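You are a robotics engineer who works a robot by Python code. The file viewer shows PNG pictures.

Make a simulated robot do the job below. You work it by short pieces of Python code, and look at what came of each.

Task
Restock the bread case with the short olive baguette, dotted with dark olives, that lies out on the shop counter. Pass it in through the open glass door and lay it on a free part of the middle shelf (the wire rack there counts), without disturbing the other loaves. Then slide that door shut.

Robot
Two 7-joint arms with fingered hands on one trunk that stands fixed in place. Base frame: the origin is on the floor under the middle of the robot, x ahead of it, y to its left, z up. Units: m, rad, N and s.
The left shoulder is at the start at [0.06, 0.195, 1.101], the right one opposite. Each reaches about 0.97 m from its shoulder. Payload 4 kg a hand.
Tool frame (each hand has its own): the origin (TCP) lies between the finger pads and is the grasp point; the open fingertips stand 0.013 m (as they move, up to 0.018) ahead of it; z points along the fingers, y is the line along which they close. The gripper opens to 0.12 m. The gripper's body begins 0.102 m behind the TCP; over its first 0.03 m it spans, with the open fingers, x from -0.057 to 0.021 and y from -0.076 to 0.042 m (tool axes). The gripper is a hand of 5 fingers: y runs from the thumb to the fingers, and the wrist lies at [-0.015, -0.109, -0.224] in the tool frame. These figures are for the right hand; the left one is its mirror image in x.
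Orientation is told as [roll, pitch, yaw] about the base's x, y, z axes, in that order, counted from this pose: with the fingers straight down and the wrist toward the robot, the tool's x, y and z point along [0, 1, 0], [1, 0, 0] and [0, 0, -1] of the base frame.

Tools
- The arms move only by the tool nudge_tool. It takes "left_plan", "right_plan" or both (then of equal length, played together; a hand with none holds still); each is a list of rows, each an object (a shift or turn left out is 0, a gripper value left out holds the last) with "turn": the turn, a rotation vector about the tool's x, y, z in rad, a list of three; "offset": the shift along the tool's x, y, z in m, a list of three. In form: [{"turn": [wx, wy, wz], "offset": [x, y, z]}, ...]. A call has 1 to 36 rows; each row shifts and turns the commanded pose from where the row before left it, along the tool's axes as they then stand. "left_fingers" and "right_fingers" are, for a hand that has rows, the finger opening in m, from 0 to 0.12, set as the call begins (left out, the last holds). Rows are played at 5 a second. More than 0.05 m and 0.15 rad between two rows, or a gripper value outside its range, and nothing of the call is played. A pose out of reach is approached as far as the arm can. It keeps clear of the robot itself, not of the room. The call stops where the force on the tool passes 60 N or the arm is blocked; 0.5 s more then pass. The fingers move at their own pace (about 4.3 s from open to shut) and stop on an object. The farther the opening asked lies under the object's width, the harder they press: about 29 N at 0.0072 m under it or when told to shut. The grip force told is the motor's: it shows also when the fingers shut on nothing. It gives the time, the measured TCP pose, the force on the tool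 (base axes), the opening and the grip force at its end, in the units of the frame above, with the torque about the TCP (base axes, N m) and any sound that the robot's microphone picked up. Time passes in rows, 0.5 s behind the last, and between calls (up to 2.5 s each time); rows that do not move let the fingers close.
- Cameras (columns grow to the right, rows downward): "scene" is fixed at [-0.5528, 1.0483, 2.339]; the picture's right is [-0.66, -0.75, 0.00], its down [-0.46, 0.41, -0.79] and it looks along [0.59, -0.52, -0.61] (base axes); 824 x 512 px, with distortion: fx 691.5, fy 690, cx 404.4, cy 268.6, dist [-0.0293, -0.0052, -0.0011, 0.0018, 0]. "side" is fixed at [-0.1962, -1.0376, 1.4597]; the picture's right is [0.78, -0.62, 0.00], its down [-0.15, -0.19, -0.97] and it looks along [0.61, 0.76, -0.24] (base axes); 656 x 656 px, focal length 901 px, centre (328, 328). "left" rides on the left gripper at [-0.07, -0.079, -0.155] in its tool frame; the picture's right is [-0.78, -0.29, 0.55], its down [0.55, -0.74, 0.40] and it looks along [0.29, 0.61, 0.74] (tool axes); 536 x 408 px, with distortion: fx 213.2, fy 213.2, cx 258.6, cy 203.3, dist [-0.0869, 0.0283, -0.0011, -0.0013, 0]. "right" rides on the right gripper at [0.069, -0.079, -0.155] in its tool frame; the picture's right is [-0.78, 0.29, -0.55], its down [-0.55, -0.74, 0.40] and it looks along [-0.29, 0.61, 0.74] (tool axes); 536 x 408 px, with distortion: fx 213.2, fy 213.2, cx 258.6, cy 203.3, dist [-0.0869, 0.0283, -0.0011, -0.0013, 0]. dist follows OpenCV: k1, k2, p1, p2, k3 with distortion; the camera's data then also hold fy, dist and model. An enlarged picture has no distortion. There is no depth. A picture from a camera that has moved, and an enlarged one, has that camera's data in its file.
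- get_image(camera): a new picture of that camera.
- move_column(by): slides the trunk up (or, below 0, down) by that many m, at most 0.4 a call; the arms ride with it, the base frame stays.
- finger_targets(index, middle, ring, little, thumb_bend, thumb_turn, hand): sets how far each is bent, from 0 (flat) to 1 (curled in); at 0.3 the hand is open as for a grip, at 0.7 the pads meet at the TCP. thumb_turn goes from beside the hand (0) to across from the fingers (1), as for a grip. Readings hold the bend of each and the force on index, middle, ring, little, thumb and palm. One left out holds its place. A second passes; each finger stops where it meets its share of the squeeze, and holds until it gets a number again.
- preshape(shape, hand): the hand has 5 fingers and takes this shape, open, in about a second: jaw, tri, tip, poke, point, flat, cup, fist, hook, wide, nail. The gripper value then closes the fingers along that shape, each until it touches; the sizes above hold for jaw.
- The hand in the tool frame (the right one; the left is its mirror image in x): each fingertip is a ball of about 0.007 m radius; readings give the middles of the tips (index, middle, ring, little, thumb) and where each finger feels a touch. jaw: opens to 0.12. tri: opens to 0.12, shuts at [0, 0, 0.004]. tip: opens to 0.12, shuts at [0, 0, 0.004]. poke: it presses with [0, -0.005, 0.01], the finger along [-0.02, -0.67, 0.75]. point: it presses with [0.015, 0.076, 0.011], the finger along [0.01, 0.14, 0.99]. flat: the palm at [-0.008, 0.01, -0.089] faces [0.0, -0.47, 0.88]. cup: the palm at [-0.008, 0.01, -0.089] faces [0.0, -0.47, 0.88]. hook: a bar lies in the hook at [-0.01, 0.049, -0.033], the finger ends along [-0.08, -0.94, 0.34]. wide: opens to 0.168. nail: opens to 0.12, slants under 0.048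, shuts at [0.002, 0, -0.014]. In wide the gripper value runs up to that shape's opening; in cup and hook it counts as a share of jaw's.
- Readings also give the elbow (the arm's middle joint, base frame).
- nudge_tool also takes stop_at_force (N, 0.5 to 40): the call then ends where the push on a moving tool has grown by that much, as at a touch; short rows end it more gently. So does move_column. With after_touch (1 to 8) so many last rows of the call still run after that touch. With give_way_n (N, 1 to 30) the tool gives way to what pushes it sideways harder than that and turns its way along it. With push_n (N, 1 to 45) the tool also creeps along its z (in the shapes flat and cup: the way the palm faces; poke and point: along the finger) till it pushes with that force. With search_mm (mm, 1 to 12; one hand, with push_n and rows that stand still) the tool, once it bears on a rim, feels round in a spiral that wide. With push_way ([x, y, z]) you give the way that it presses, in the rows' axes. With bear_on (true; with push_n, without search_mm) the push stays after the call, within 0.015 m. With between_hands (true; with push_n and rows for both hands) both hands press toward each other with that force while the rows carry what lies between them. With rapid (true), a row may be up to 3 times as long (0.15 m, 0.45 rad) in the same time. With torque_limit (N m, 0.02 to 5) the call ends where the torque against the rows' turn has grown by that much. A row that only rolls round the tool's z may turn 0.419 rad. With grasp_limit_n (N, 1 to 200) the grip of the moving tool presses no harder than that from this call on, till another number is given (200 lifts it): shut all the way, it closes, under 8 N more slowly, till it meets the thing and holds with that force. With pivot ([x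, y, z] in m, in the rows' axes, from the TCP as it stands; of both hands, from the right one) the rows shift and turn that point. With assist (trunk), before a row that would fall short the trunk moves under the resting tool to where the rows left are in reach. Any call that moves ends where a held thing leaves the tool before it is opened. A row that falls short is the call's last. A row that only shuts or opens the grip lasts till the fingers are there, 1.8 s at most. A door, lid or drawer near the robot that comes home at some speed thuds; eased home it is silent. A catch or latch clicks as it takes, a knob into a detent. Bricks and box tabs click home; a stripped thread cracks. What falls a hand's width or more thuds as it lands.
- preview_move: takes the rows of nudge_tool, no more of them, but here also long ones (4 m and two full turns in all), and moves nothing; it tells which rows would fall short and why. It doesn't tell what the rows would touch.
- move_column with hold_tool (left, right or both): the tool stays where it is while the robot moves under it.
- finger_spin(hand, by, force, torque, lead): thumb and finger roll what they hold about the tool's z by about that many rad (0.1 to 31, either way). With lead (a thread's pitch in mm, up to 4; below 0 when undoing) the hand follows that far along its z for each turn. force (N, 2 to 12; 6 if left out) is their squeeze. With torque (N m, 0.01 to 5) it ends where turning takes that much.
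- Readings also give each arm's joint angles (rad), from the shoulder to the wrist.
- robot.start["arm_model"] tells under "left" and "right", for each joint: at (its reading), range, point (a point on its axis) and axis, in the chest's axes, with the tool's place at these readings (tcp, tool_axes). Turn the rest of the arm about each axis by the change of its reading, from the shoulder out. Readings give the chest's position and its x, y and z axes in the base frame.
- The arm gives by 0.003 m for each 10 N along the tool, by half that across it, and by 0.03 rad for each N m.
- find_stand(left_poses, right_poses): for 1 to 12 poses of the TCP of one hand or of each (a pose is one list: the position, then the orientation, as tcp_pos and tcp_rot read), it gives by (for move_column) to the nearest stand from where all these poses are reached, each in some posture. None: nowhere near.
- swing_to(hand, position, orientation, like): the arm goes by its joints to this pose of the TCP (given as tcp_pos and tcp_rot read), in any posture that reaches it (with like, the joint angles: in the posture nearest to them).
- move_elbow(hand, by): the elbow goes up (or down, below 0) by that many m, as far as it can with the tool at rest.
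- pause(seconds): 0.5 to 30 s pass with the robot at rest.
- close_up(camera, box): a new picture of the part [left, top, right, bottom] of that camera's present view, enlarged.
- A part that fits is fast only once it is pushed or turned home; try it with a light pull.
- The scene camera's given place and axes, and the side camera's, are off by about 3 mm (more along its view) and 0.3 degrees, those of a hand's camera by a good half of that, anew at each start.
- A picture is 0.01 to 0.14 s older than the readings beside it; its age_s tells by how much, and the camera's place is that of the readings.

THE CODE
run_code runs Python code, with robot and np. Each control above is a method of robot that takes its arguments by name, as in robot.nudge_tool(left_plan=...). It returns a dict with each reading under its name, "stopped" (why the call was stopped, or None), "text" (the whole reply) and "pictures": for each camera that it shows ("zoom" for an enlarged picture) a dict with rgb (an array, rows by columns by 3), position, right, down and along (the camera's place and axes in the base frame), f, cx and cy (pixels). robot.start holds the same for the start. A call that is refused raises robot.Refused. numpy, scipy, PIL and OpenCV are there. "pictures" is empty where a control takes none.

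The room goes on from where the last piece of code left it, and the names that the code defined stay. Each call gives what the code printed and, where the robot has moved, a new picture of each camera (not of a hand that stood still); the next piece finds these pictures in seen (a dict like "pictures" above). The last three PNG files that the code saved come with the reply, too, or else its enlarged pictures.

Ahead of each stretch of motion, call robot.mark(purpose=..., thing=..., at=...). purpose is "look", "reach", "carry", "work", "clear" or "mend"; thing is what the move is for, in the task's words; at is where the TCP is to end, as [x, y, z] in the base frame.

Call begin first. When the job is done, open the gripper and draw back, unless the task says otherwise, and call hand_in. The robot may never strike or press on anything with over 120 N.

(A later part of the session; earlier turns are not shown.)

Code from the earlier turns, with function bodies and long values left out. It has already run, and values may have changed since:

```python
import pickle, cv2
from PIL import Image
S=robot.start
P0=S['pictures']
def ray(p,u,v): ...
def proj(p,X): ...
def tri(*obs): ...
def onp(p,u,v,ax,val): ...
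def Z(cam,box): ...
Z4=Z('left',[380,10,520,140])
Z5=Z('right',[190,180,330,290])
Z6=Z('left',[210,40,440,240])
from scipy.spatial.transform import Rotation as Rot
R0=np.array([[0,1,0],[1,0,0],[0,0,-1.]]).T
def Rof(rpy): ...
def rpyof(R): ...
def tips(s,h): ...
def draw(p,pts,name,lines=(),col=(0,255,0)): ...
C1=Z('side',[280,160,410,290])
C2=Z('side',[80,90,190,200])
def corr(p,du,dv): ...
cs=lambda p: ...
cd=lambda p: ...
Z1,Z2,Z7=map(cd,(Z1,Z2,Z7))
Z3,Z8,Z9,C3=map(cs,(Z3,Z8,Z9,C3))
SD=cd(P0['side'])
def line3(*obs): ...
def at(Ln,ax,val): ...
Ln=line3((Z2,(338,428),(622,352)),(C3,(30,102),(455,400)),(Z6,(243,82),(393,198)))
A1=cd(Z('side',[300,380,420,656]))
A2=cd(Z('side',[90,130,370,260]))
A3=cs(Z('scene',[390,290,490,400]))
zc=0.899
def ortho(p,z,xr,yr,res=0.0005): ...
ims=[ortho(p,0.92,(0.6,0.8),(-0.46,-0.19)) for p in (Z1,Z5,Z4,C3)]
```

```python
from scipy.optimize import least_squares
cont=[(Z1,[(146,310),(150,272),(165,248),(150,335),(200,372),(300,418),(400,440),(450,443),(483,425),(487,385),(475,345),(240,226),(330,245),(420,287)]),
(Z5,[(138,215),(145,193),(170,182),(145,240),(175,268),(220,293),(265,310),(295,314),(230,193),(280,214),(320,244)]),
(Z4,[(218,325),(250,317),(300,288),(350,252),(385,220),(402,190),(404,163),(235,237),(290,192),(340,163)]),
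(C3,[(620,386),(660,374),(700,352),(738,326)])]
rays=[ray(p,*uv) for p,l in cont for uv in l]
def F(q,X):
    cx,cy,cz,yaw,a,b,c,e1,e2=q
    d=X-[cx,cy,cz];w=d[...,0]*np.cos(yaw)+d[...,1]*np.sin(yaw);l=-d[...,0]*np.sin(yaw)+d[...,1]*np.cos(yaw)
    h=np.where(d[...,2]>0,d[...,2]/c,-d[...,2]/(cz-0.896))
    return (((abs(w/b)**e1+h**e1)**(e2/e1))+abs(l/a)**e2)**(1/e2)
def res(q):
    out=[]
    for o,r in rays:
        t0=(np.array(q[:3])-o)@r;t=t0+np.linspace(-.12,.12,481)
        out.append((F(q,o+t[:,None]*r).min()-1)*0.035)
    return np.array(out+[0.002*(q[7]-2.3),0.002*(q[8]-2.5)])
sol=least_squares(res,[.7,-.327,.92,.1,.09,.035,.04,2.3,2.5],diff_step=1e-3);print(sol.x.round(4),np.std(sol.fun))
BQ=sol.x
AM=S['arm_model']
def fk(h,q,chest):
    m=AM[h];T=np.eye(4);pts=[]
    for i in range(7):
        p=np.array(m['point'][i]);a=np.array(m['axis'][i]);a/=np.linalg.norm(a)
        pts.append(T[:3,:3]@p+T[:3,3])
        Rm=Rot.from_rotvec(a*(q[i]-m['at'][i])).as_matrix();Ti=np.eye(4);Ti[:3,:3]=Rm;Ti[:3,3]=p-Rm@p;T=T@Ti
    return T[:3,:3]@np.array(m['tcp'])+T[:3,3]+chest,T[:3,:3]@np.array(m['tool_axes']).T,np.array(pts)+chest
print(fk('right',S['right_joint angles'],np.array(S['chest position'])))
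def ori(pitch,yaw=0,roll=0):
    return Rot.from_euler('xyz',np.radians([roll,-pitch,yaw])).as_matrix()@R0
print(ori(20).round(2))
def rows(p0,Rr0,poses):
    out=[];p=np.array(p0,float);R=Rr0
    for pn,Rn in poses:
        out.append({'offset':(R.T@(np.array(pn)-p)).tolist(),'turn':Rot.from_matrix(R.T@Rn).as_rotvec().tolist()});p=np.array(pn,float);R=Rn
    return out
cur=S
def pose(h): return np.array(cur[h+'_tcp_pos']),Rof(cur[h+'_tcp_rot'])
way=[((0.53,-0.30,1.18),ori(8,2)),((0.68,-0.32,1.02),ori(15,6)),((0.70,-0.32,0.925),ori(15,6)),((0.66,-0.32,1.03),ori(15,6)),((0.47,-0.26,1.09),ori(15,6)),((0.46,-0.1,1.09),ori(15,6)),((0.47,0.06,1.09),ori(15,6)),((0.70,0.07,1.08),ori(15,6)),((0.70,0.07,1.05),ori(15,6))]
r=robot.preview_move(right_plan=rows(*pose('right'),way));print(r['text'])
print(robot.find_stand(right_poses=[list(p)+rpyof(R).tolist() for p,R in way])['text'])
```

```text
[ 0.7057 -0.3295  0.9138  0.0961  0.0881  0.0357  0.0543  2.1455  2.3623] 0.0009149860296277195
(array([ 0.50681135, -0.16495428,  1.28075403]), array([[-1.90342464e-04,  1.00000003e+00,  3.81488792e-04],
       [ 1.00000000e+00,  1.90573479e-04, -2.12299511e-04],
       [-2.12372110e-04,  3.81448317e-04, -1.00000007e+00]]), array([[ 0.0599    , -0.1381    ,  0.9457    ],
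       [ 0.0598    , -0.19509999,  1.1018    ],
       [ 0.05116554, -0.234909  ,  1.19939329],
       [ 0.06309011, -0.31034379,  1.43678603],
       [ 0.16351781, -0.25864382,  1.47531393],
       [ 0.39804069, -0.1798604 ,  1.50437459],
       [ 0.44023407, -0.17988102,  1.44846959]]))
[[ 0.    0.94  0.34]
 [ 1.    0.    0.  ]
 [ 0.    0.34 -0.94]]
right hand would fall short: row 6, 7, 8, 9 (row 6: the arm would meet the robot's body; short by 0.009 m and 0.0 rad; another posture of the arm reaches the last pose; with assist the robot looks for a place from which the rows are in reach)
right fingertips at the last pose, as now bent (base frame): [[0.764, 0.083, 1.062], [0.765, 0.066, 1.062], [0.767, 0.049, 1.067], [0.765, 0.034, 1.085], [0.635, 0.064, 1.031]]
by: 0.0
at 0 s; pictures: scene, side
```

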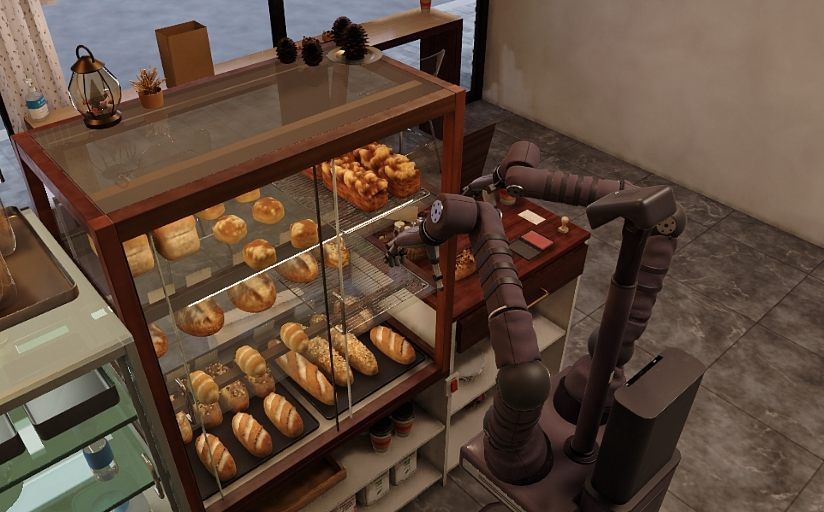

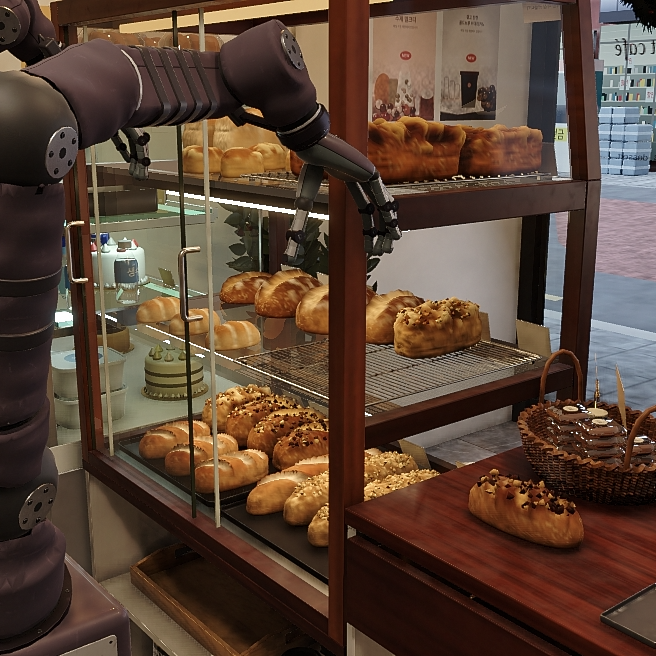

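```python
from scipy.interpolate import CubicSpline, PchipInterpolator
from scipy.spatial.transform import Slerp, RotationSpline
def Ldoor(pitch,yaw):
    base=np.array([[0,0,-1.],[0,1,0],[1,0,0]]).T
    return Rot.from_euler('xyz',np.radians([0,pitch,yaw])).as_matrix()@base
idxL=np.array([-0.0055,0.067,0.005])
def Lat(tip,R): return (np.array(tip)-R@idxL,R)
G=np.array([0.7051,-0.3235,0.930]);RG=ori(15,5.5)
rw=[((0.60,-0.28,1.15),ori(8,3)),(G+[-0.015,0,0.085],RG),(G,RG),(G+[-0.02,0,0.09],RG),((0.50,-0.28,1.15),ori(15,5)),((0.46,-0.12,1.17),ori(15,5)),((0.49,0.06,1.14),ori(17,5)),((0.60,0.08,1.10),ori(20,5)),((0.70,0.08,1.054),ori(15,5)),((0.66,0.08,1.13),ori(30,5)),((0.48,0.04,1.17),ori(25,5)),((0.45,-0.15,1.2),ori(15,0)),((0.47,-0.33,1.2),ori(10,0))]
for pit,yw in [(30,-20),(20,-25),(40,-20),(30,-35),(15,-35)]:
    RL=Ldoor(pit,yw);rd=Lat((0.51,0.40,1.19),RL)
    p0=pose('left')
    lw=[p0,p0,p0,p0,rd]+[rd]*8+[Lat((0.56,0.31,1.165),RL),Lat((0.56,0.2,1.165),RL),Lat((0.56,0.1,1.165),RL),Lat((0.56,-0.05,1.165),RL)]
    r=robot.preview_move(right_plan=rows(*pose('right'),rw+[rw[-1]]*4),left_plan=rows(*p0,lw));print(pit,yw,r['text'])
```

```text
30 -20 right hand would fall short: row 7, 8, 9, 10, 11, 12 (row 7: the arm would meet the robot's body; short by 0.162 m and 0.035 rad; another posture of the arm reaches the last pose; with assist the robot looks for a place from which the rows are in reach)
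left fingertips at the last pose, as now bent (base frame): [[0.559, -0.05, 1.167], [0.551, -0.047, 1.152], [0.54, -0.042, 1.14], [0.518, -0.033, 1.136], [0.508, -0.174, 1.163]]
right fingertips at the last pose, as now bent (base frame): [[0.535, -0.324, 1.206], [0.535, -0.341, 1.206], [0.535, -0.358, 1.212], [0.533, -0.373, 1.229], [0.403, -0.33, 1.186]]
20 -25 right hand would fall short: row 7, 8, 9, 10, 11, 12 (row 7: the arm would meet the robot's body; short by 0.162 m and 0.035 rad; another posture of the arm reaches the last pose; with assist the robot looks for a place from which the rows are in reach)
left fingertips at the last pose, as now bent (base frame): [[0.56, -0.05, 1.167], [0.554, -0.048, 1.151], [0.545, -0.042, 1.136], [0.526, -0.032, 1.128], [0.498, -0.169, 1.162]]
right fingertips at the last pose, as now bent (base frame): [[0.535, -0.324, 1.206], [0.535, -0.341, 1.206], [0.535, -0.358, 1.212], [0.533, -0.373, 1.229], [0.403, -0.33, 1.186]]
40 -20 left hand would fall short: row 14, 15, 16, 17 (row 14: the arm would meet the robot's body; short by 0.078 m and 0.0 rad; another posture of the arm reaches the last pose; with assist the robot looks for a place from which the rows are in reach)
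right hand would fall short: row 7, 8, 9, 10, 11, 12 (row 7: the arm would meet the robot's body; short by 0.17 m and 0.035 rad; another posture of the arm reaches the last pose; with assist the robot looks for a place from which the rows are in reach)
left fingertips at the last pose, as now bent (base frame): [[0.56, -0.05, 1.166], [0.549, -0.047, 1.153], [0.536, -0.041, 1.144], [0.514, -0.032, 1.144], [0.508, -0.174, 1.164]]
right fingertips at the last pose, as now bent (base frame): [[0.535, -0.324, 1.206], [0.535, -0.341, 1.206], [0.535, -0.358, 1.212], [0.533, -0.373, 1.229], [0.403, -0.33, 1.186]]
30 -35 right hand would fall short: row 7, 8, 9, 10, 11, 12 (row 7: the arm would meet the robot's body; short by 0.17 m and 0.035 rad; another posture of the arm reaches the last pose; with assist the robot looks for a place from which the rows are in reach)
left fingertips at the last pose, as now bent (base frame): [[0.559, -0.05, 1.166], [0.553, -0.045, 1.152], [0.543, -0.037, 1.14], [0.524, -0.023, 1.136], [0.478, -0.157, 1.163]]
right fingertips at the last pose, as now bent (base frame): [[0.535, -0.324, 1.206], [0.535, -0.341, 1.206], [0.535, -0.358, 1.212], [0.533, -0.373, 1.229], [0.403, -0.33, 1.186]]
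15 -35 right hand would fall short: row 7, 8, 9, 10, 11, 12 (row 7: the arm would meet the robot's body; short by 0.162 m and 0.035 rad; another posture of the arm reaches the last pose; with assist the robot looks for a place from which the rows are in reach)
left fingertips at the last pose, as now bent (base frame): [[0.559, -0.05, 1.167], [0.556, -0.047, 1.15], [0.549, -0.041, 1.135], [0.532, -0.028, 1.125], [0.479, -0.157, 1.161]]
right fingertips at the last pose, as now bent (base frame): [[0.535, -0.324, 1.206], [0.535, -0.341, 1.206], [0.535, -0.358, 1.212], [0.533, -0.373, 1.229], [0.403, -0.33, 1.186]]
at 0 s; pictures: scene, side
```

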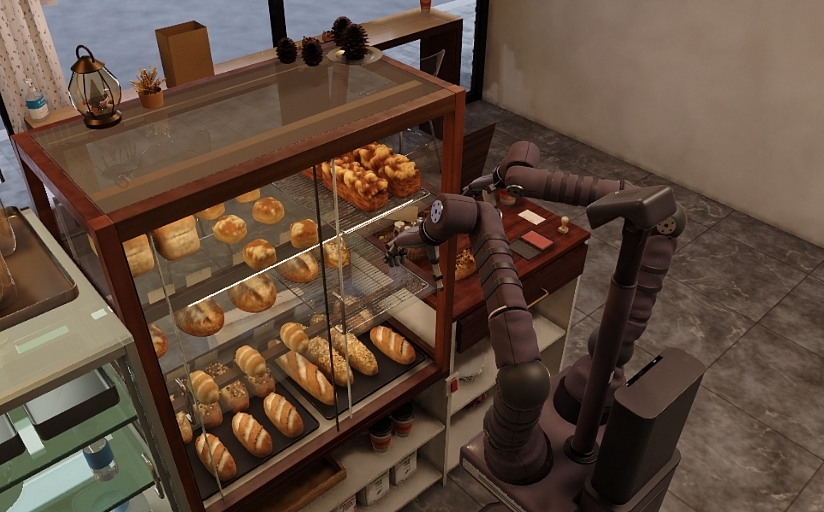

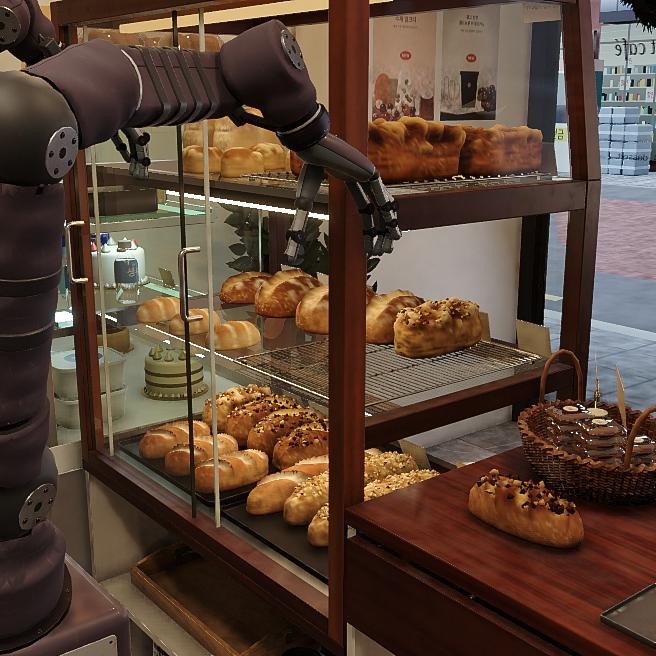

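```python
def pv(**k):
    t=robot.preview_move(**k)['text'];return ' | '.join(l for l in t.split('\n') if 'fingertips' not in l)
RL=Ldoor(20,-25);p0=pose('left')
for name,rd in [('still',p0),('far',Lat((0.51,0.52,1.19),RL))]:
  for yw,zz,pt in [(5,1.17,15),(20,1.17,15),(35,1.17,15),(35,1.10,15),(20,1.17,5),(50,1.12,15)]:
    rw=[((0.60,-0.28,1.15),ori(8,3)),(G+[-0.015,0,0.085],RG),(G,RG),(G+[-0.02,0,0.09],RG),((0.50,-0.28,zz-0.02),ori(pt,yw*.7)),((0.46,-0.12,zz),ori(pt,yw)),((0.49,0.04,min(zz,1.14)),ori(pt,yw)),((0.60,0.08,1.10),ori(18,min(yw,20))),((0.70,0.08,1.054),ori(15,min(yw,15)))]
    lw=[p0,p0,p0,rd]+[rd]*5
    print(name,yw,zz,pt,pv(right_plan=rows(*pose('right'),rw),left_plan=rows(*p0,lw)))
```

```text
still 5 1.17 15 right hand would fall short: row 7 (row 7: the arm would meet the robot's body; short by 0.144 m and 0.0 rad; another posture of the arm reaches the last pose; with assist the robot looks for a place from which the rows are in reach)
still 20 1.17 15 every row is in reach
still 35 1.17 15 every row is in reach
still 35 1.1 15 every row is in reach
still 20 1.17 5 every row is in reach
still 50 1.12 15 every row is in reach
far 5 1.17 15 right hand would fall short: row 7 (row 7: the arm would meet the robot's body; short by 0.144 m and 0.0 rad; another posture of the arm reaches the last pose; with assist the robot looks for a place from which the rows are in reach)
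far 20 1.17 15 every row is in reach
far 35 1.17 15 every row is in reach
far 35 1.1 15 every row is in reach
far 20 1.17 5 every row is in reach
far 50 1.12 15 every row is in reach
at 0 s; pictures: scene, side
```

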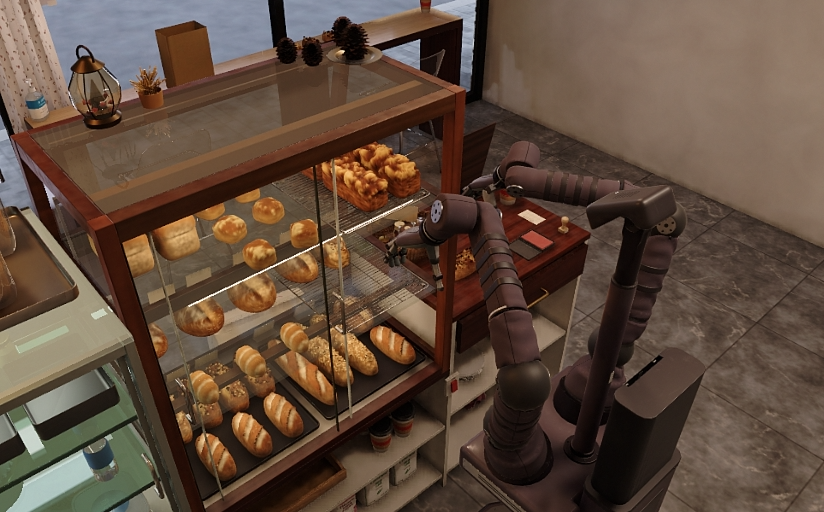

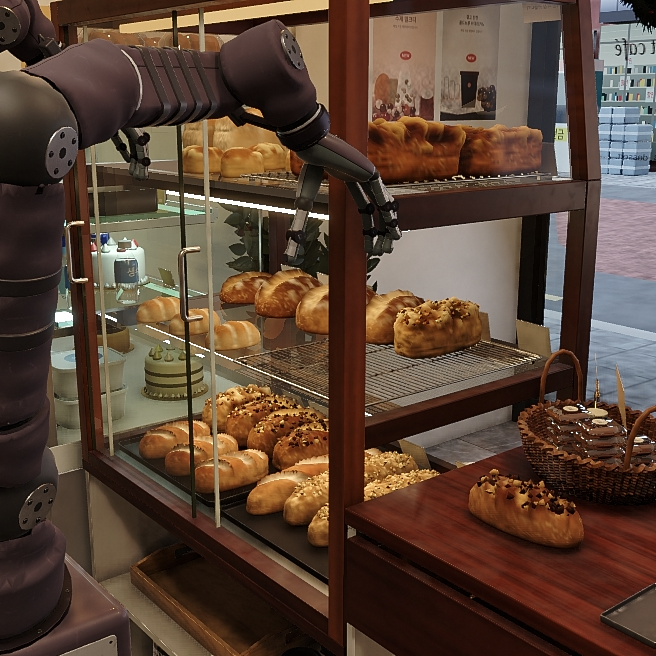

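```python
def path(start,way,step=0.035,rstep=0.11,n=None,ease=(2,3)):
    W=[start]+list(way);Pp=np.array([w[0] for w in W],float);Rs=Rot.from_matrix(np.array([w[1] for w in W]))
    d=np.maximum(np.linalg.norm(np.diff(Pp,axis=0),axis=1)/step,(Rs[:-1].inv()*Rs[1:]).magnitude()/rstep)
    s=np.r_[0,np.cumsum(np.maximum(d,1e-3))]
    fp=PchipInterpolator(s,Pp);rv=(Rs*Rs[0].inv()).as_rotvec();fr=PchipInterpolator(s,rv)
    if n is None: n=int(np.ceil(s[-1]+sum(ease)/2))
    w=np.ones(n)
    for i in range(ease[0]): w[i]=min(w[i],(i+1)/(ease[0]+1))
    for i in range(ease[1]): w[-1-i]=min(w[-1-i],(i+1)/(ease[1]+1))
    t=np.minimum(np.cumsum(w)/w.sum()*s[-1],s[-1])
    return [(fp(x),(Rot.from_rotvec(fr(x))*Rs[0]).as_matrix()) for x in t]
def plan(h,way,**k):
    st=pose(h);return rows(*st,path(st,way,**k))
def rep(r,h):
    global cur;cur=dict(cur);cur.update(r)
    print('stopped',r['stopped'],'t',r.get('time'))
    for k in r:
        if k.startswith(h) or k.startswith('chest p') or not(k.startswith(('left','right','chest','trunk')) or k in('stopped','text','time','pictures')): print(' ',k,r[k])
PG=G+[-0.012,0,0.075]
pl=plan('right',[((0.59,-0.27,1.16),ori(8,3)),(PG,RG)])
print(len(pl),pv(right_plan=pl))
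robot.mark(purpose='reach',thing='olive baguette',at=G.tolist())
r=robot.nudge_tool(right_plan=pl,right_fingers=0.105);rep(r,'right')
```

```text
14 every row is in reach
stopped None t 4.0
  right_tcp_pos [0.6925, -0.3239, 1.0044]
  right_tcp_rot [0.002, -0.258, 0.098]
  right_ft_force [-0.5, -0.7, 0.5]
  right_ft_torque [-0.02, -0.01, 0.02]
  right_grip_width 0.1042
  right_finger_force 0.0
  right_shape jaw
  right_bend [0.35, 0.35, 0.35, 0.35, 0.36, 0.98]
  right_finger forces [0.0, 0.1, 0.0, 0.0, 0.0, 0.0]
  right_fingertips [[0.0057, 0.0601, 0.0055], [-0.0102, 0.0599, 0.0058], [-0.0268, 0.0607, 0.0001], [-0.0435, 0.0627, -0.0146], [0.0003, -0.0593, 0.0037]]
  right_joint angles [-0.112, 0.401, -0.321, 1.922, -0.761, -0.119, 0.408]
  right_elbow [0.2325, -0.2962, 1.3949]
  right joints allow a turn about the tool's z of [3.142, 0.0]
  chest position [0.0009, -0.0007, 1.1015]
at 4 s; pictures: scene, right, side
```

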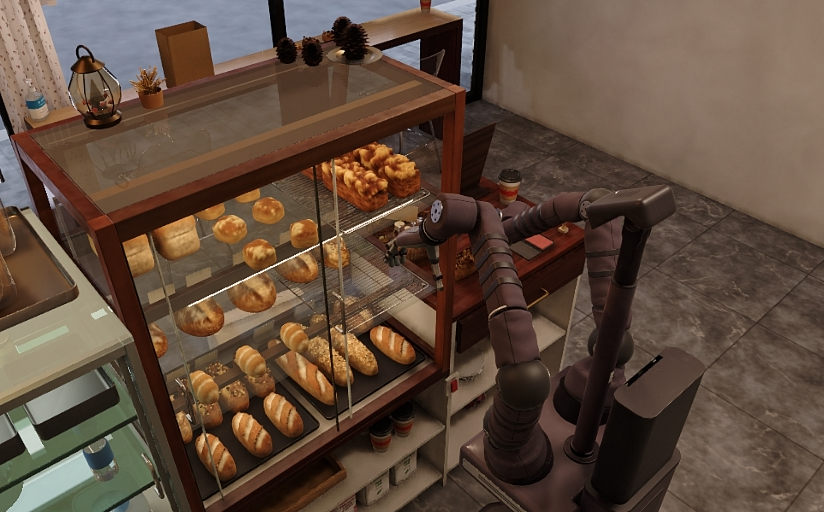

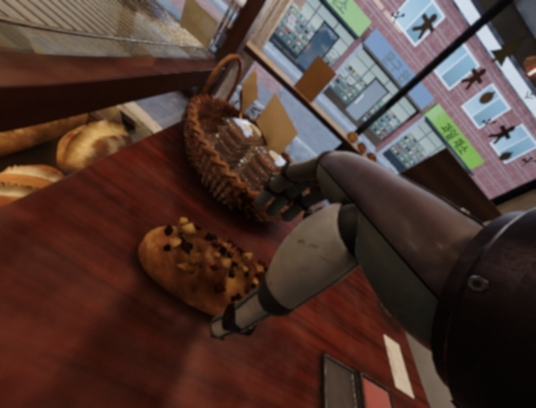

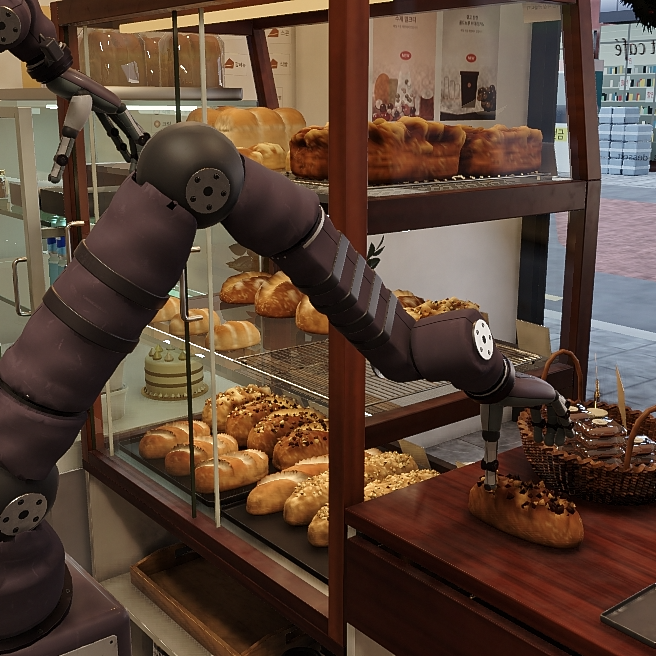

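```python
def loafpts(q=BQ,n=14):
    out=[]
    for th in np.linspace(0,2*np.pi,2*n,endpoint=False):
        for ph in np.linspace(-1.2,1.5,8):
            d=np.array([np.cos(th)*np.cos(ph)*q[5],np.sin(th)*np.cos(ph)*q[4],np.sin(ph)*(q[6] if ph>0 else 0.018)])
            d=Rot.from_euler('z',q[3]).apply(d);out.append(q[:3]+d/F(q,q[:3]+d))
    return np.array(out)
LP=loafpts()
H1=Z('right',[120,180,320,350]);draw(H1,LP,'h1.png')
pl=plan('right',[(G,RG)],step=0.02,ease=(1,2));print(len(pl),robot.preview_move(right_plan=pl)['text'])
```

```text
6 every row is in reach
right fingertips at the last pose, as now bent (base frame): [[0.762, -0.312, 0.941], [0.764, -0.328, 0.941], [0.765, -0.344, 0.946], [0.765, -0.36, 0.961], [0.647, -0.328, 0.911]]
at 4 s; pictures: scene, side, h1.png
```

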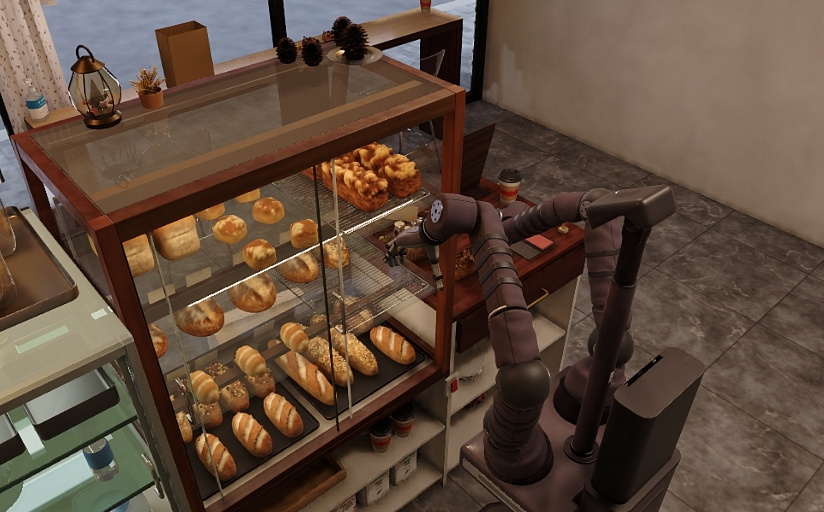

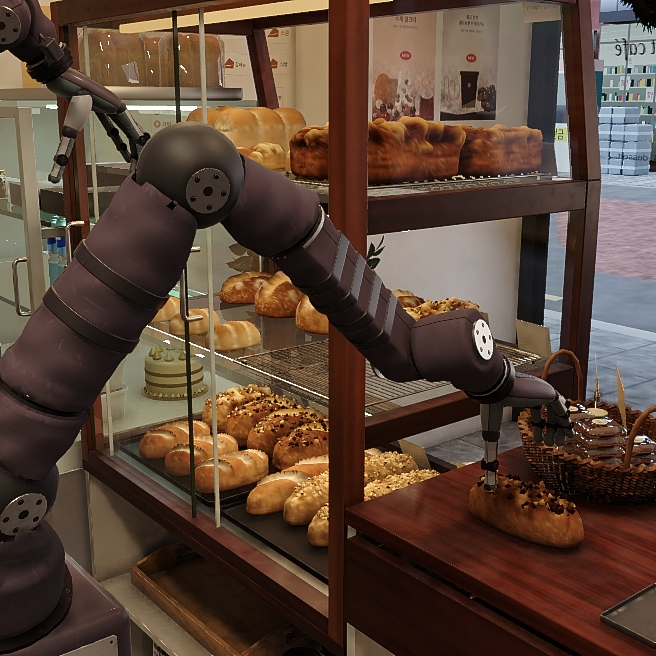

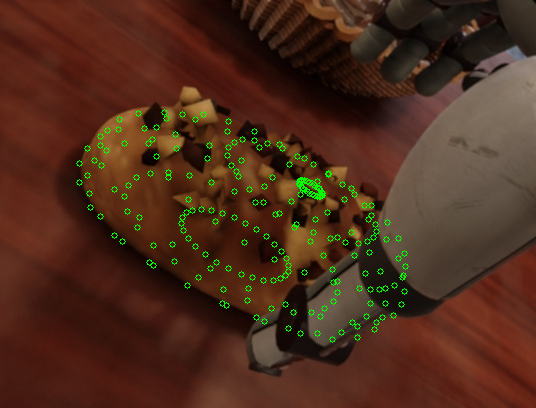

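```python
G=np.array([0.7055,-0.3235,0.9285]);RG=ori(12,5.5)
robot.mark(purpose='reach',thing='olive baguette',at=G.tolist())
r=robot.nudge_tool(right_plan=plan('right',[(G,RG)],step=0.02,ease=(1,2)));rep(r,'right')
if r['stopped'] is None and max(r['right_finger forces'])<2:
    r=robot.nudge_tool(right_plan=[{}],right_fingers=0.0,grasp_limit_n=10);rep(r,'right')
H2=Z('side',[420,370,640,590])
```

```text
stopped None t 5.8
  right_tcp_pos [0.705, -0.3238, 0.9283]
  right_tcp_rot [0.001, -0.215, 0.096]
  right_ft_force [-0.1, 0.4, 0.8]
  right_ft_torque [0.03, -0.02, -0.01]
  right_grip_width 0.1042
  right_finger_force 0.0
  right_shape jaw
  right_bend [0.35, 0.35, 0.35, 0.35, 0.36, 0.98]
  right_finger forces [0.1, 0.0, 0.0, 0.0, 0.1, 0.0]
  right_fingertips [[0.0057, 0.0601, 0.0055], [-0.0102, 0.0599, 0.0058], [-0.0268, 0.0607, 0.0001], [-0.0435, 0.0627, -0.0146], [0.0003, -0.0593, 0.0037]]
  right_joint angles [-0.106, 0.581, -0.374, 1.866, -0.684, -0.211, 0.367]
  right_elbow [0.2839, -0.28, 1.3625]
  right joints allow a turn about the tool's z of [2.967, -0.175]
  chest position [0.0012, 0.0009, 1.1002]
stopped None t 8.2
  right_tcp_pos [0.7052, -0.3237, 0.9284]
  right_tcp_rot [0.001, -0.217, 0.096]
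  right_ft_force [0.2, -1.2, -0.2]
  right_mean force [0.05, 0.13, 0.19]
  right_ft_torque [0.01, -0.03, 0.03]
  right_grip_width 0.0614
  right_finger_force 9.3
  right_shape jaw
  right_bend [0.49, 0.49, 0.5, 0.53, 0.5, 1.0]
  right_finger forces [4.4, 3.1, 1.1, 0.0, 8.7, 0.1]
  right_fingertips [[0.0064, 0.0382, 0.005], [-0.0109, 0.0383, 0.0049], [-0.027, 0.0384, 0.0001], [-0.0427, 0.0356, -0.014], [0.0012, -0.0384, 0.0043]]
  right_touch [[0.0044, 0.0336, 0.0041], [-0.0106, 0.0327, 0.0052], [-0.0269, 0.0319, 0.0], None, [0.0, -0.0333, 0.0042]]
  right_joint angles [-0.11, 0.583, -0.375, 1.866, -0.682, -0.213, 0.365]
  right_elbow [0.2839, -0.28, 1.3625]
  right joints allow a turn about the tool's z of [2.967, -0.175]
  chest position [0.0011, 0.001, 1.1002]
at 8 s; pictures: scene, right, side, 047_zoom.png
```

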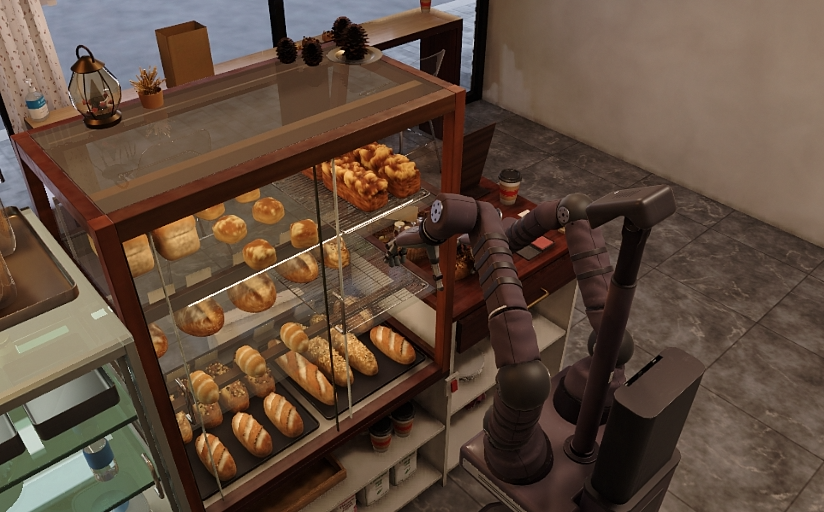

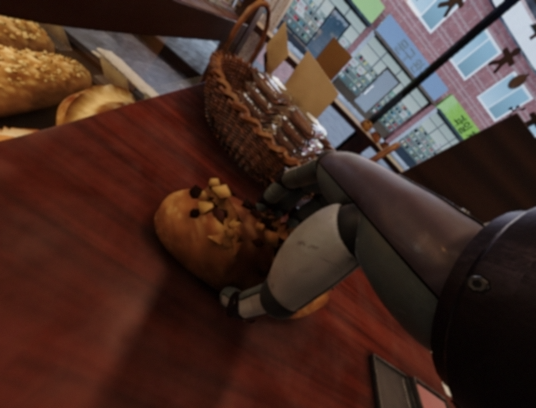

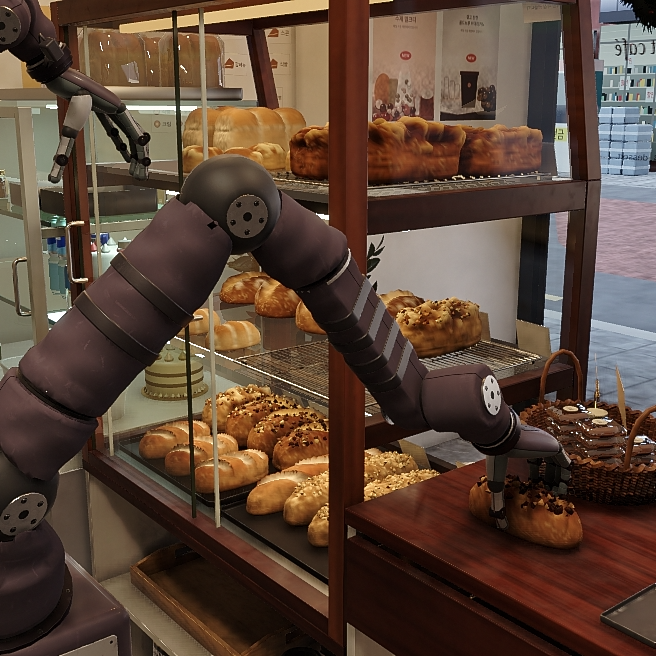

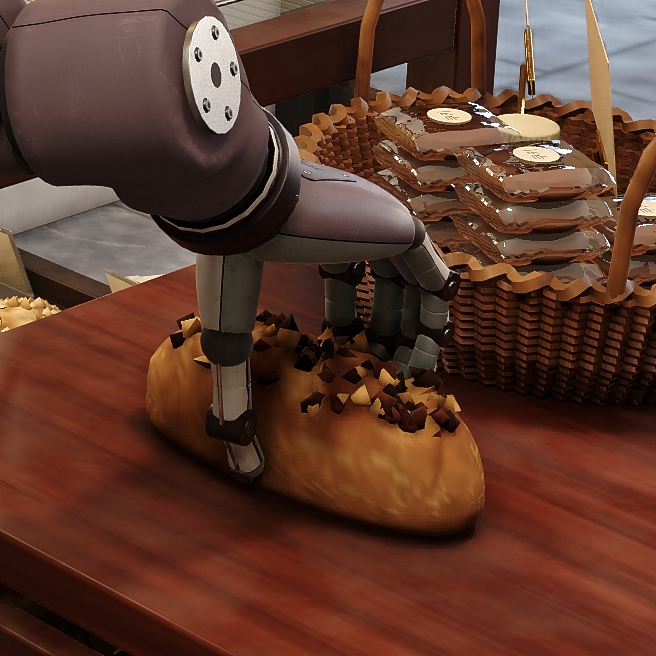

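```python
pg,Rg=pose('right');LT=(LP-pg)@Rg
boxes={'post':([.558,-.132,.7],[.60,-.089,1.7]),'side':([.56,-.132,.9],[1.15,-.089,1.7]),'top':([.595,-.1,1.305],[1.1,.8,1.34]),'bar':([.675,-.1,1.28],[.715,.8,1.32]),'rack':([.595,-.1,.99],[1.1,.8,1.025]),'door':([.582,.26,.7],[.59,.71,1.7]),'outer':([.568,.32,.7],[.576,.77,1.7]),'handle':([.544,.285,1.09],[.586,.296,1.222]),'nut':([.85,.03,1.02],[1.05,.25,1.11]),'counter':([.56,-.9,.8],[1.2,-.13,.899])}
sphR=[(x,0.002) for x in LT]+[(np.array(c),r_) for c,r_ in [([-0.015,-0.109,-0.224],.065),([-0.05,-0.109,-0.224],.055),([-0.015,-0.067,-0.168],.045),([0.069,-0.079,-0.155],.03),([0.006,0.06,-0.04],.015),([-0.043,0.06,-0.04],.015),([0.006,0.055,0.005],.009),([-0.027,0.055,0],.009),([0,-0.055,0.004],.009),([-0.015,0,-0.1],.045)]]
def clear(ps,sph):
    C=np.array([s[0] for s in sph]);rr=np.array([s[1] for s in sph]);out={}
    for k,(lo,hi) in boxes.items():
        ds=[]
        for p,R in ps:
            X=p+C@R.T;ds.append((np.linalg.norm(np.maximum(0,np.maximum(np.array(lo)-X,X-np.array(hi))),axis=1)-rr).min())
        out[k]=(round(float(min(ds)),3),int(np.argmin(ds)))
    return out
UP=(G+[-0.012,0,0.055],RG)
PL=np.array([0.70,0.09,0.9285+0.125])
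carry=[((0.60,-0.315,1.06),ori(12,12)),((0.49,-0.24,1.12),ori(12,24)),((0.46,-0.11,1.135),ori(12,30)),((0.49,0.02,1.125),ori(14,30)),((0.59,0.085,1.10),ori(16,20)),(PL+[-0.004,0,0.022],ori(13,10))]
ps=path(pose('right'),[UP],step=0.02,ease=(2,1));ps2=path(UP,carry)
print(len(ps),len(ps2),clear(ps2,sphR))
print(pv(right_plan=rows(*pose('right'),ps+ps2)))
robot.mark(purpose='carry',thing='olive baguette',at=PL.tolist())
r=robot.nudge_tool(right_plan=rows(*pose('right'),ps));rep(r,'right')
H2=cd(Z('side',[400,340,620,560]));p,R=pose('right');draw(H2,p+LT@R.T,'h2.png')
```

```text
5 25 {'post': (0.016, 13), 'side': (0.018, 13), 'top': (-0.003, 24), 'bar': (0.051, 24), 'rack': (0.017, 24), 'door': (0.091, 20), 'outer': (0.151, 24), 'handle': (0.116, 24), 'nut': (0.084, 24), 'counter': (0.059, 0)}
every row is in reach
stopped None t 9.7
  right_tcp_pos [0.6939, -0.3224, 0.9847]
  right_tcp_rot [-0.009, -0.208, 0.089]
  right_ft_force [0.9, -0.3, -0.7]
  right_ft_torque [-0.03, 0.01, 0.01]
  right_grip_width 0.0608
  right_finger_force 9.5
  right_shape jaw
  right_bend [0.49, 0.49, 0.5, 0.53, 0.5, 1.0]
  right_finger forces [4.4, 3.1, 1.4, 0.0, 9.3, 0.0]
  right_fingertips [[0.0064, 0.0382, 0.005], [-0.0109, 0.0383, 0.0049], [-0.0284, 0.0383, -0.0004], [-0.0427, 0.0356, -0.014], [-0.0003, -0.0378, 0.0034]]
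  right_touch [[0.0052, 0.0335, 0.0033], [-0.0116, 0.0341, 0.004], [-0.0272, 0.0335, -0.0003], None, [0.0003, -0.0337, 0.0043]]
  right_joint angles [-0.103, 0.445, -0.307, 1.892, -0.731, -0.075, 0.387]
  right_elbow [0.242, -0.2917, 1.3902]
  right joints allow a turn about the tool's z of [2.967, 0.0]
  chest position [0.0011, 0.0009, 1.1002]
at 10 s; pictures: scene, right, side, h2.png
```

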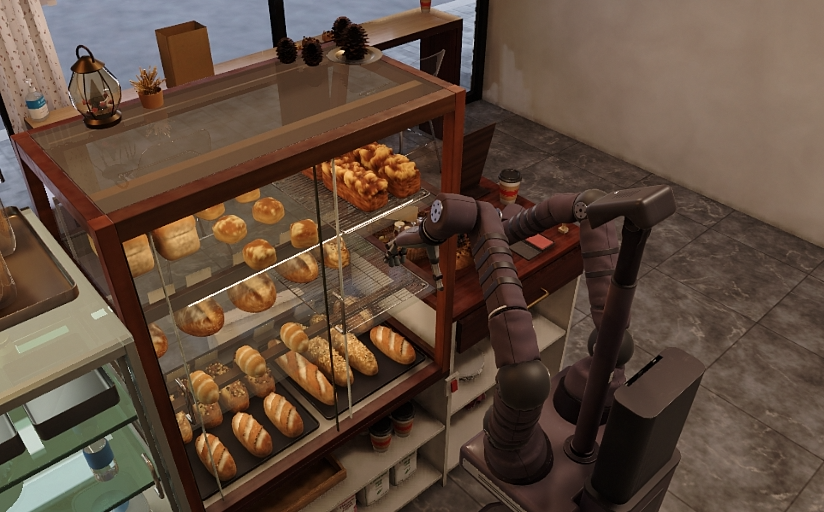

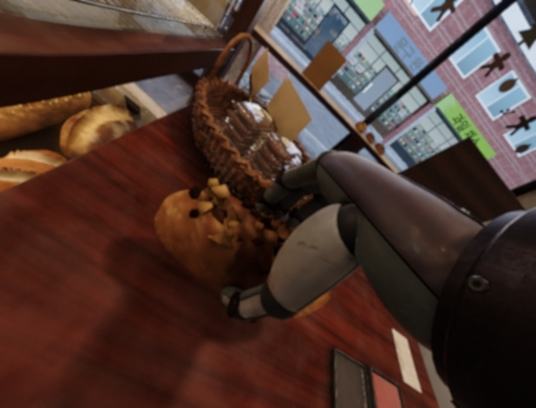

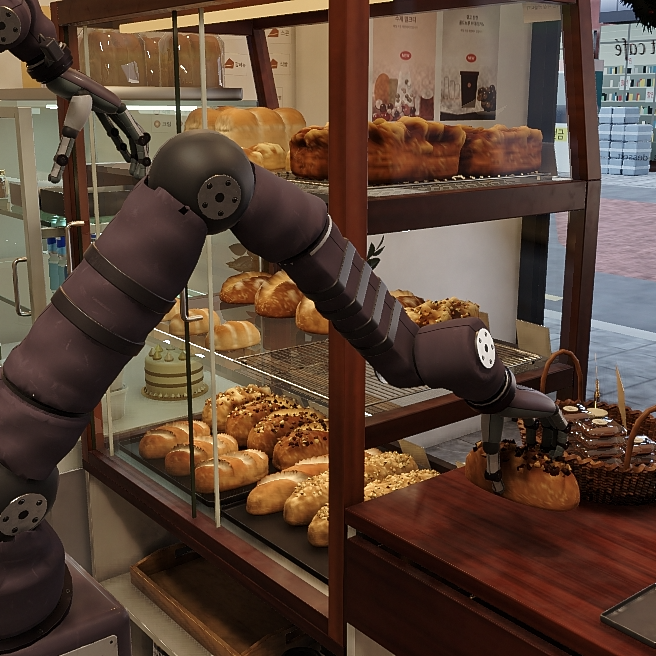

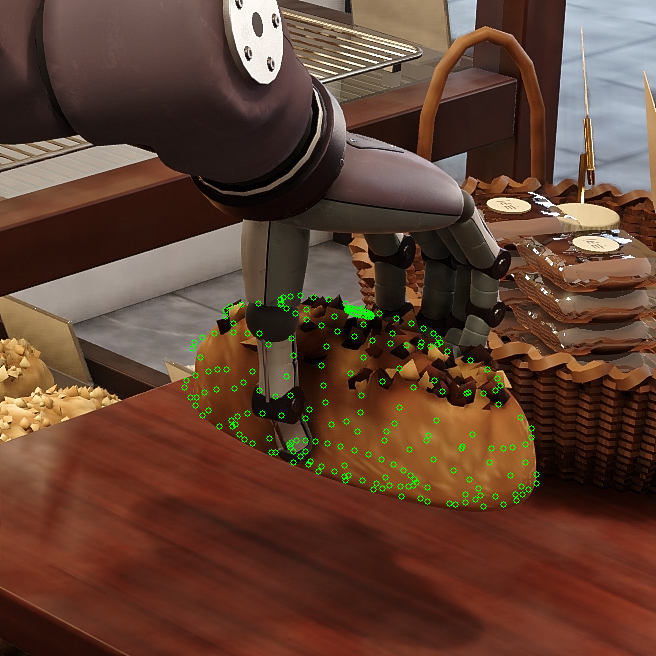

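```python
print('mid glass front',[onp(A3,*uv,2,1.008) for uv in [(20,218),(385,8)]],onp(A1,352,84,2,1.008),onp(Z2,20,326,2,1.008))
print('top glass front on x=.60',[onp(A2,*uv,0,0.60) for uv in [(20,258),(200,285),(480,325)]])
print('top glass front on z=1.325',[onp(Z3,*uv,2,1.325) for uv in [(300,232),(400,172)]],[onp(Z6,*uv,2,1.325) for uv in [(20,222),(275,0)]])
Wz=cd(Z('side',[380,290,540,450]));p,R=pose('right')
cyl=[p+R@(np.array([x,-0.109+0.045*np.cos(a),-0.224+0.045*np.sin(a)])) for x in (-0.07,-0.015,0.035) for a in np.linspace(0,6.28,24)]
draw(Wz,cyl,'w.png')
ed=[((0.6,-0.09,z),(0.6,0.76,z)) for z in (1.32,1.008)]
draw(A2,[],'e1.png',lines=ed);draw(Z3,[],'e2.png',lines=ed)
```

```text
mid glass front [array([0.5988, 0.2208, 1.008 ]), array([ 0.5985, -0.0811,  1.008 ])] [ 0.6471 -0.0836  1.008 ] [0.6199 0.4652 1.008 ]
top glass front on x=.60 [array([0.6   , 0.7051, 1.3372]), array([0.6   , 0.3906, 1.3333]), array([0.6   , 0.0361, 1.3301])]
top glass front on z=1.325 [array([0.6053, 0.0621, 1.325 ]), array([ 0.6225, -0.0965,  1.325 ])] [array([0.6391, 0.2639, 1.325 ]), array([ 0.6342, -0.0119,  1.325 ])]
at 10 s; pictures: w.png, e1.png, e2.png
```

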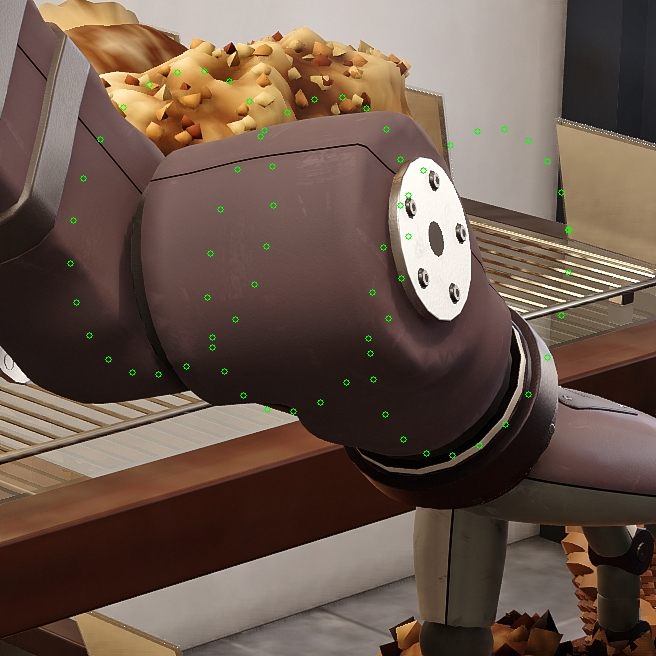

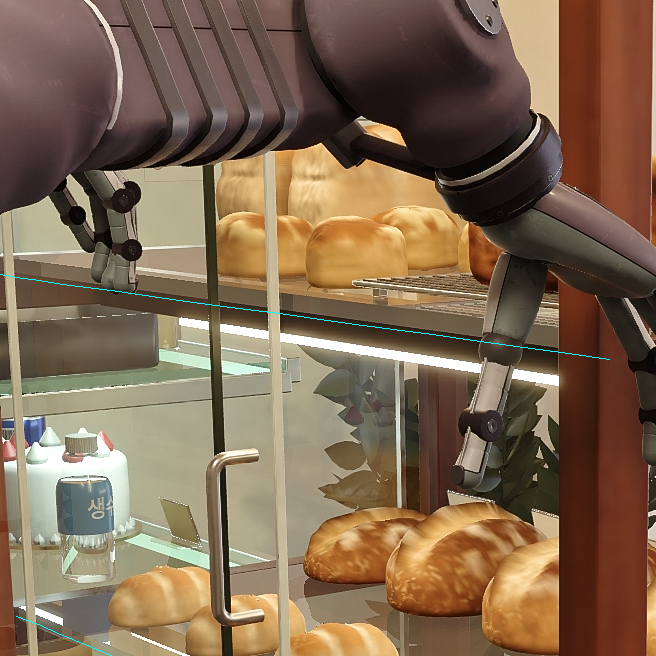

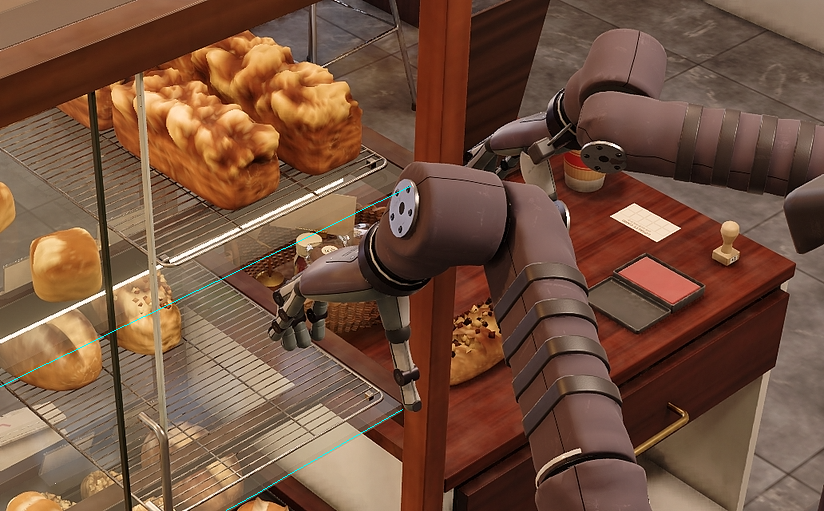

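```python
boxes['top']=([.597,-.1,1.32],[1.1,.8,1.345])
sphR[len(LT)]=(np.array([-0.015,-0.109,-0.224]),0.09)
PL=np.array([0.685,0.095,0.9285+0.125])
PRE=(PL+[-0.003,0,0.018],ori(17,10))
carry=[((0.60,-0.315,1.06),ori(12,12)),((0.485,-0.24,1.12),ori(12,24)),((0.455,-0.11,1.135),ori(12,30)),((0.475,0.015,1.125),ori(14,30)),((0.565,0.085,1.105),ori(19,22)),PRE]
ps2=path(pose('right'),carry);cl=clear(ps2,sphR);print(len(ps2),cl)
pl=rows(*pose('right'),ps2);t=pv(right_plan=pl);print(t)
if t.startswith('every') and min(v[0] for k,v in cl.items() if k!='rack')>0.008:
    robot.mark(purpose='carry',thing='olive baguette',at=PL.tolist())
    r=robot.nudge_tool(right_plan=pl);rep(r,'right')
    H3=cd(Z('side',[130,150,430,450]));H4=cs(Z('scene',[290,190,470,330]))
```

```text
25 {'post': (0.022, 13), 'side': (0.024, 13), 'top': (0.013, 24), 'bar': (0.069, 23), 'rack': (0.012, 24), 'door': (0.087, 21), 'outer': (0.148, 20), 'handle': (0.113, 24), 'nut': (0.102, 24), 'counter': (0.06, 0)}
every row is in reach
stopped None t 16.2
  right_tcp_pos [0.6804, 0.0943, 1.0733]
  right_tcp_rot [0.006, -0.297, 0.179]
  right_ft_force [-0.2, -0.4, -0.5]
  right_ft_torque [-0.02, -0.01, 0.04]
  right_grip_width 0.0608
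  right_finger_force 9.7
  right_shape jaw
  right_bend [0.49, 0.49, 0.5, 0.53, 0.5, 1.0]
  right_finger forces [4.5, 3.2, 1.2, 0.0, 9.4, 0.0]
  right_fingertips [[0.0044, 0.0377, 0.0051], [-0.0109, 0.0383, 0.0049], [-0.0264, 0.0379, -0.0001], [-0.0427, 0.0356, -0.014], [-0.0003, -0.0378, 0.0034]]
  right_touch [[0.0057, 0.0333, 0.0042], [-0.0121, 0.0344, 0.0042], [-0.0273, 0.0337, -0.0008], None, [-0.0009, -0.0329, 0.0042]]
  right_joint angles [1.798, -1.134, 1.934, 1.492, 0.894, 0.363, -0.199]
  right_elbow [0.1653, 0.0496, 1.3359]
  right joints allow a turn about the tool's z of [1.92, -0.873]
  chest position [0.0007, 0.001, 1.0995]
at 16 s; pictures: scene, right, side, 056_zoom.png, 057_zoom.png
```

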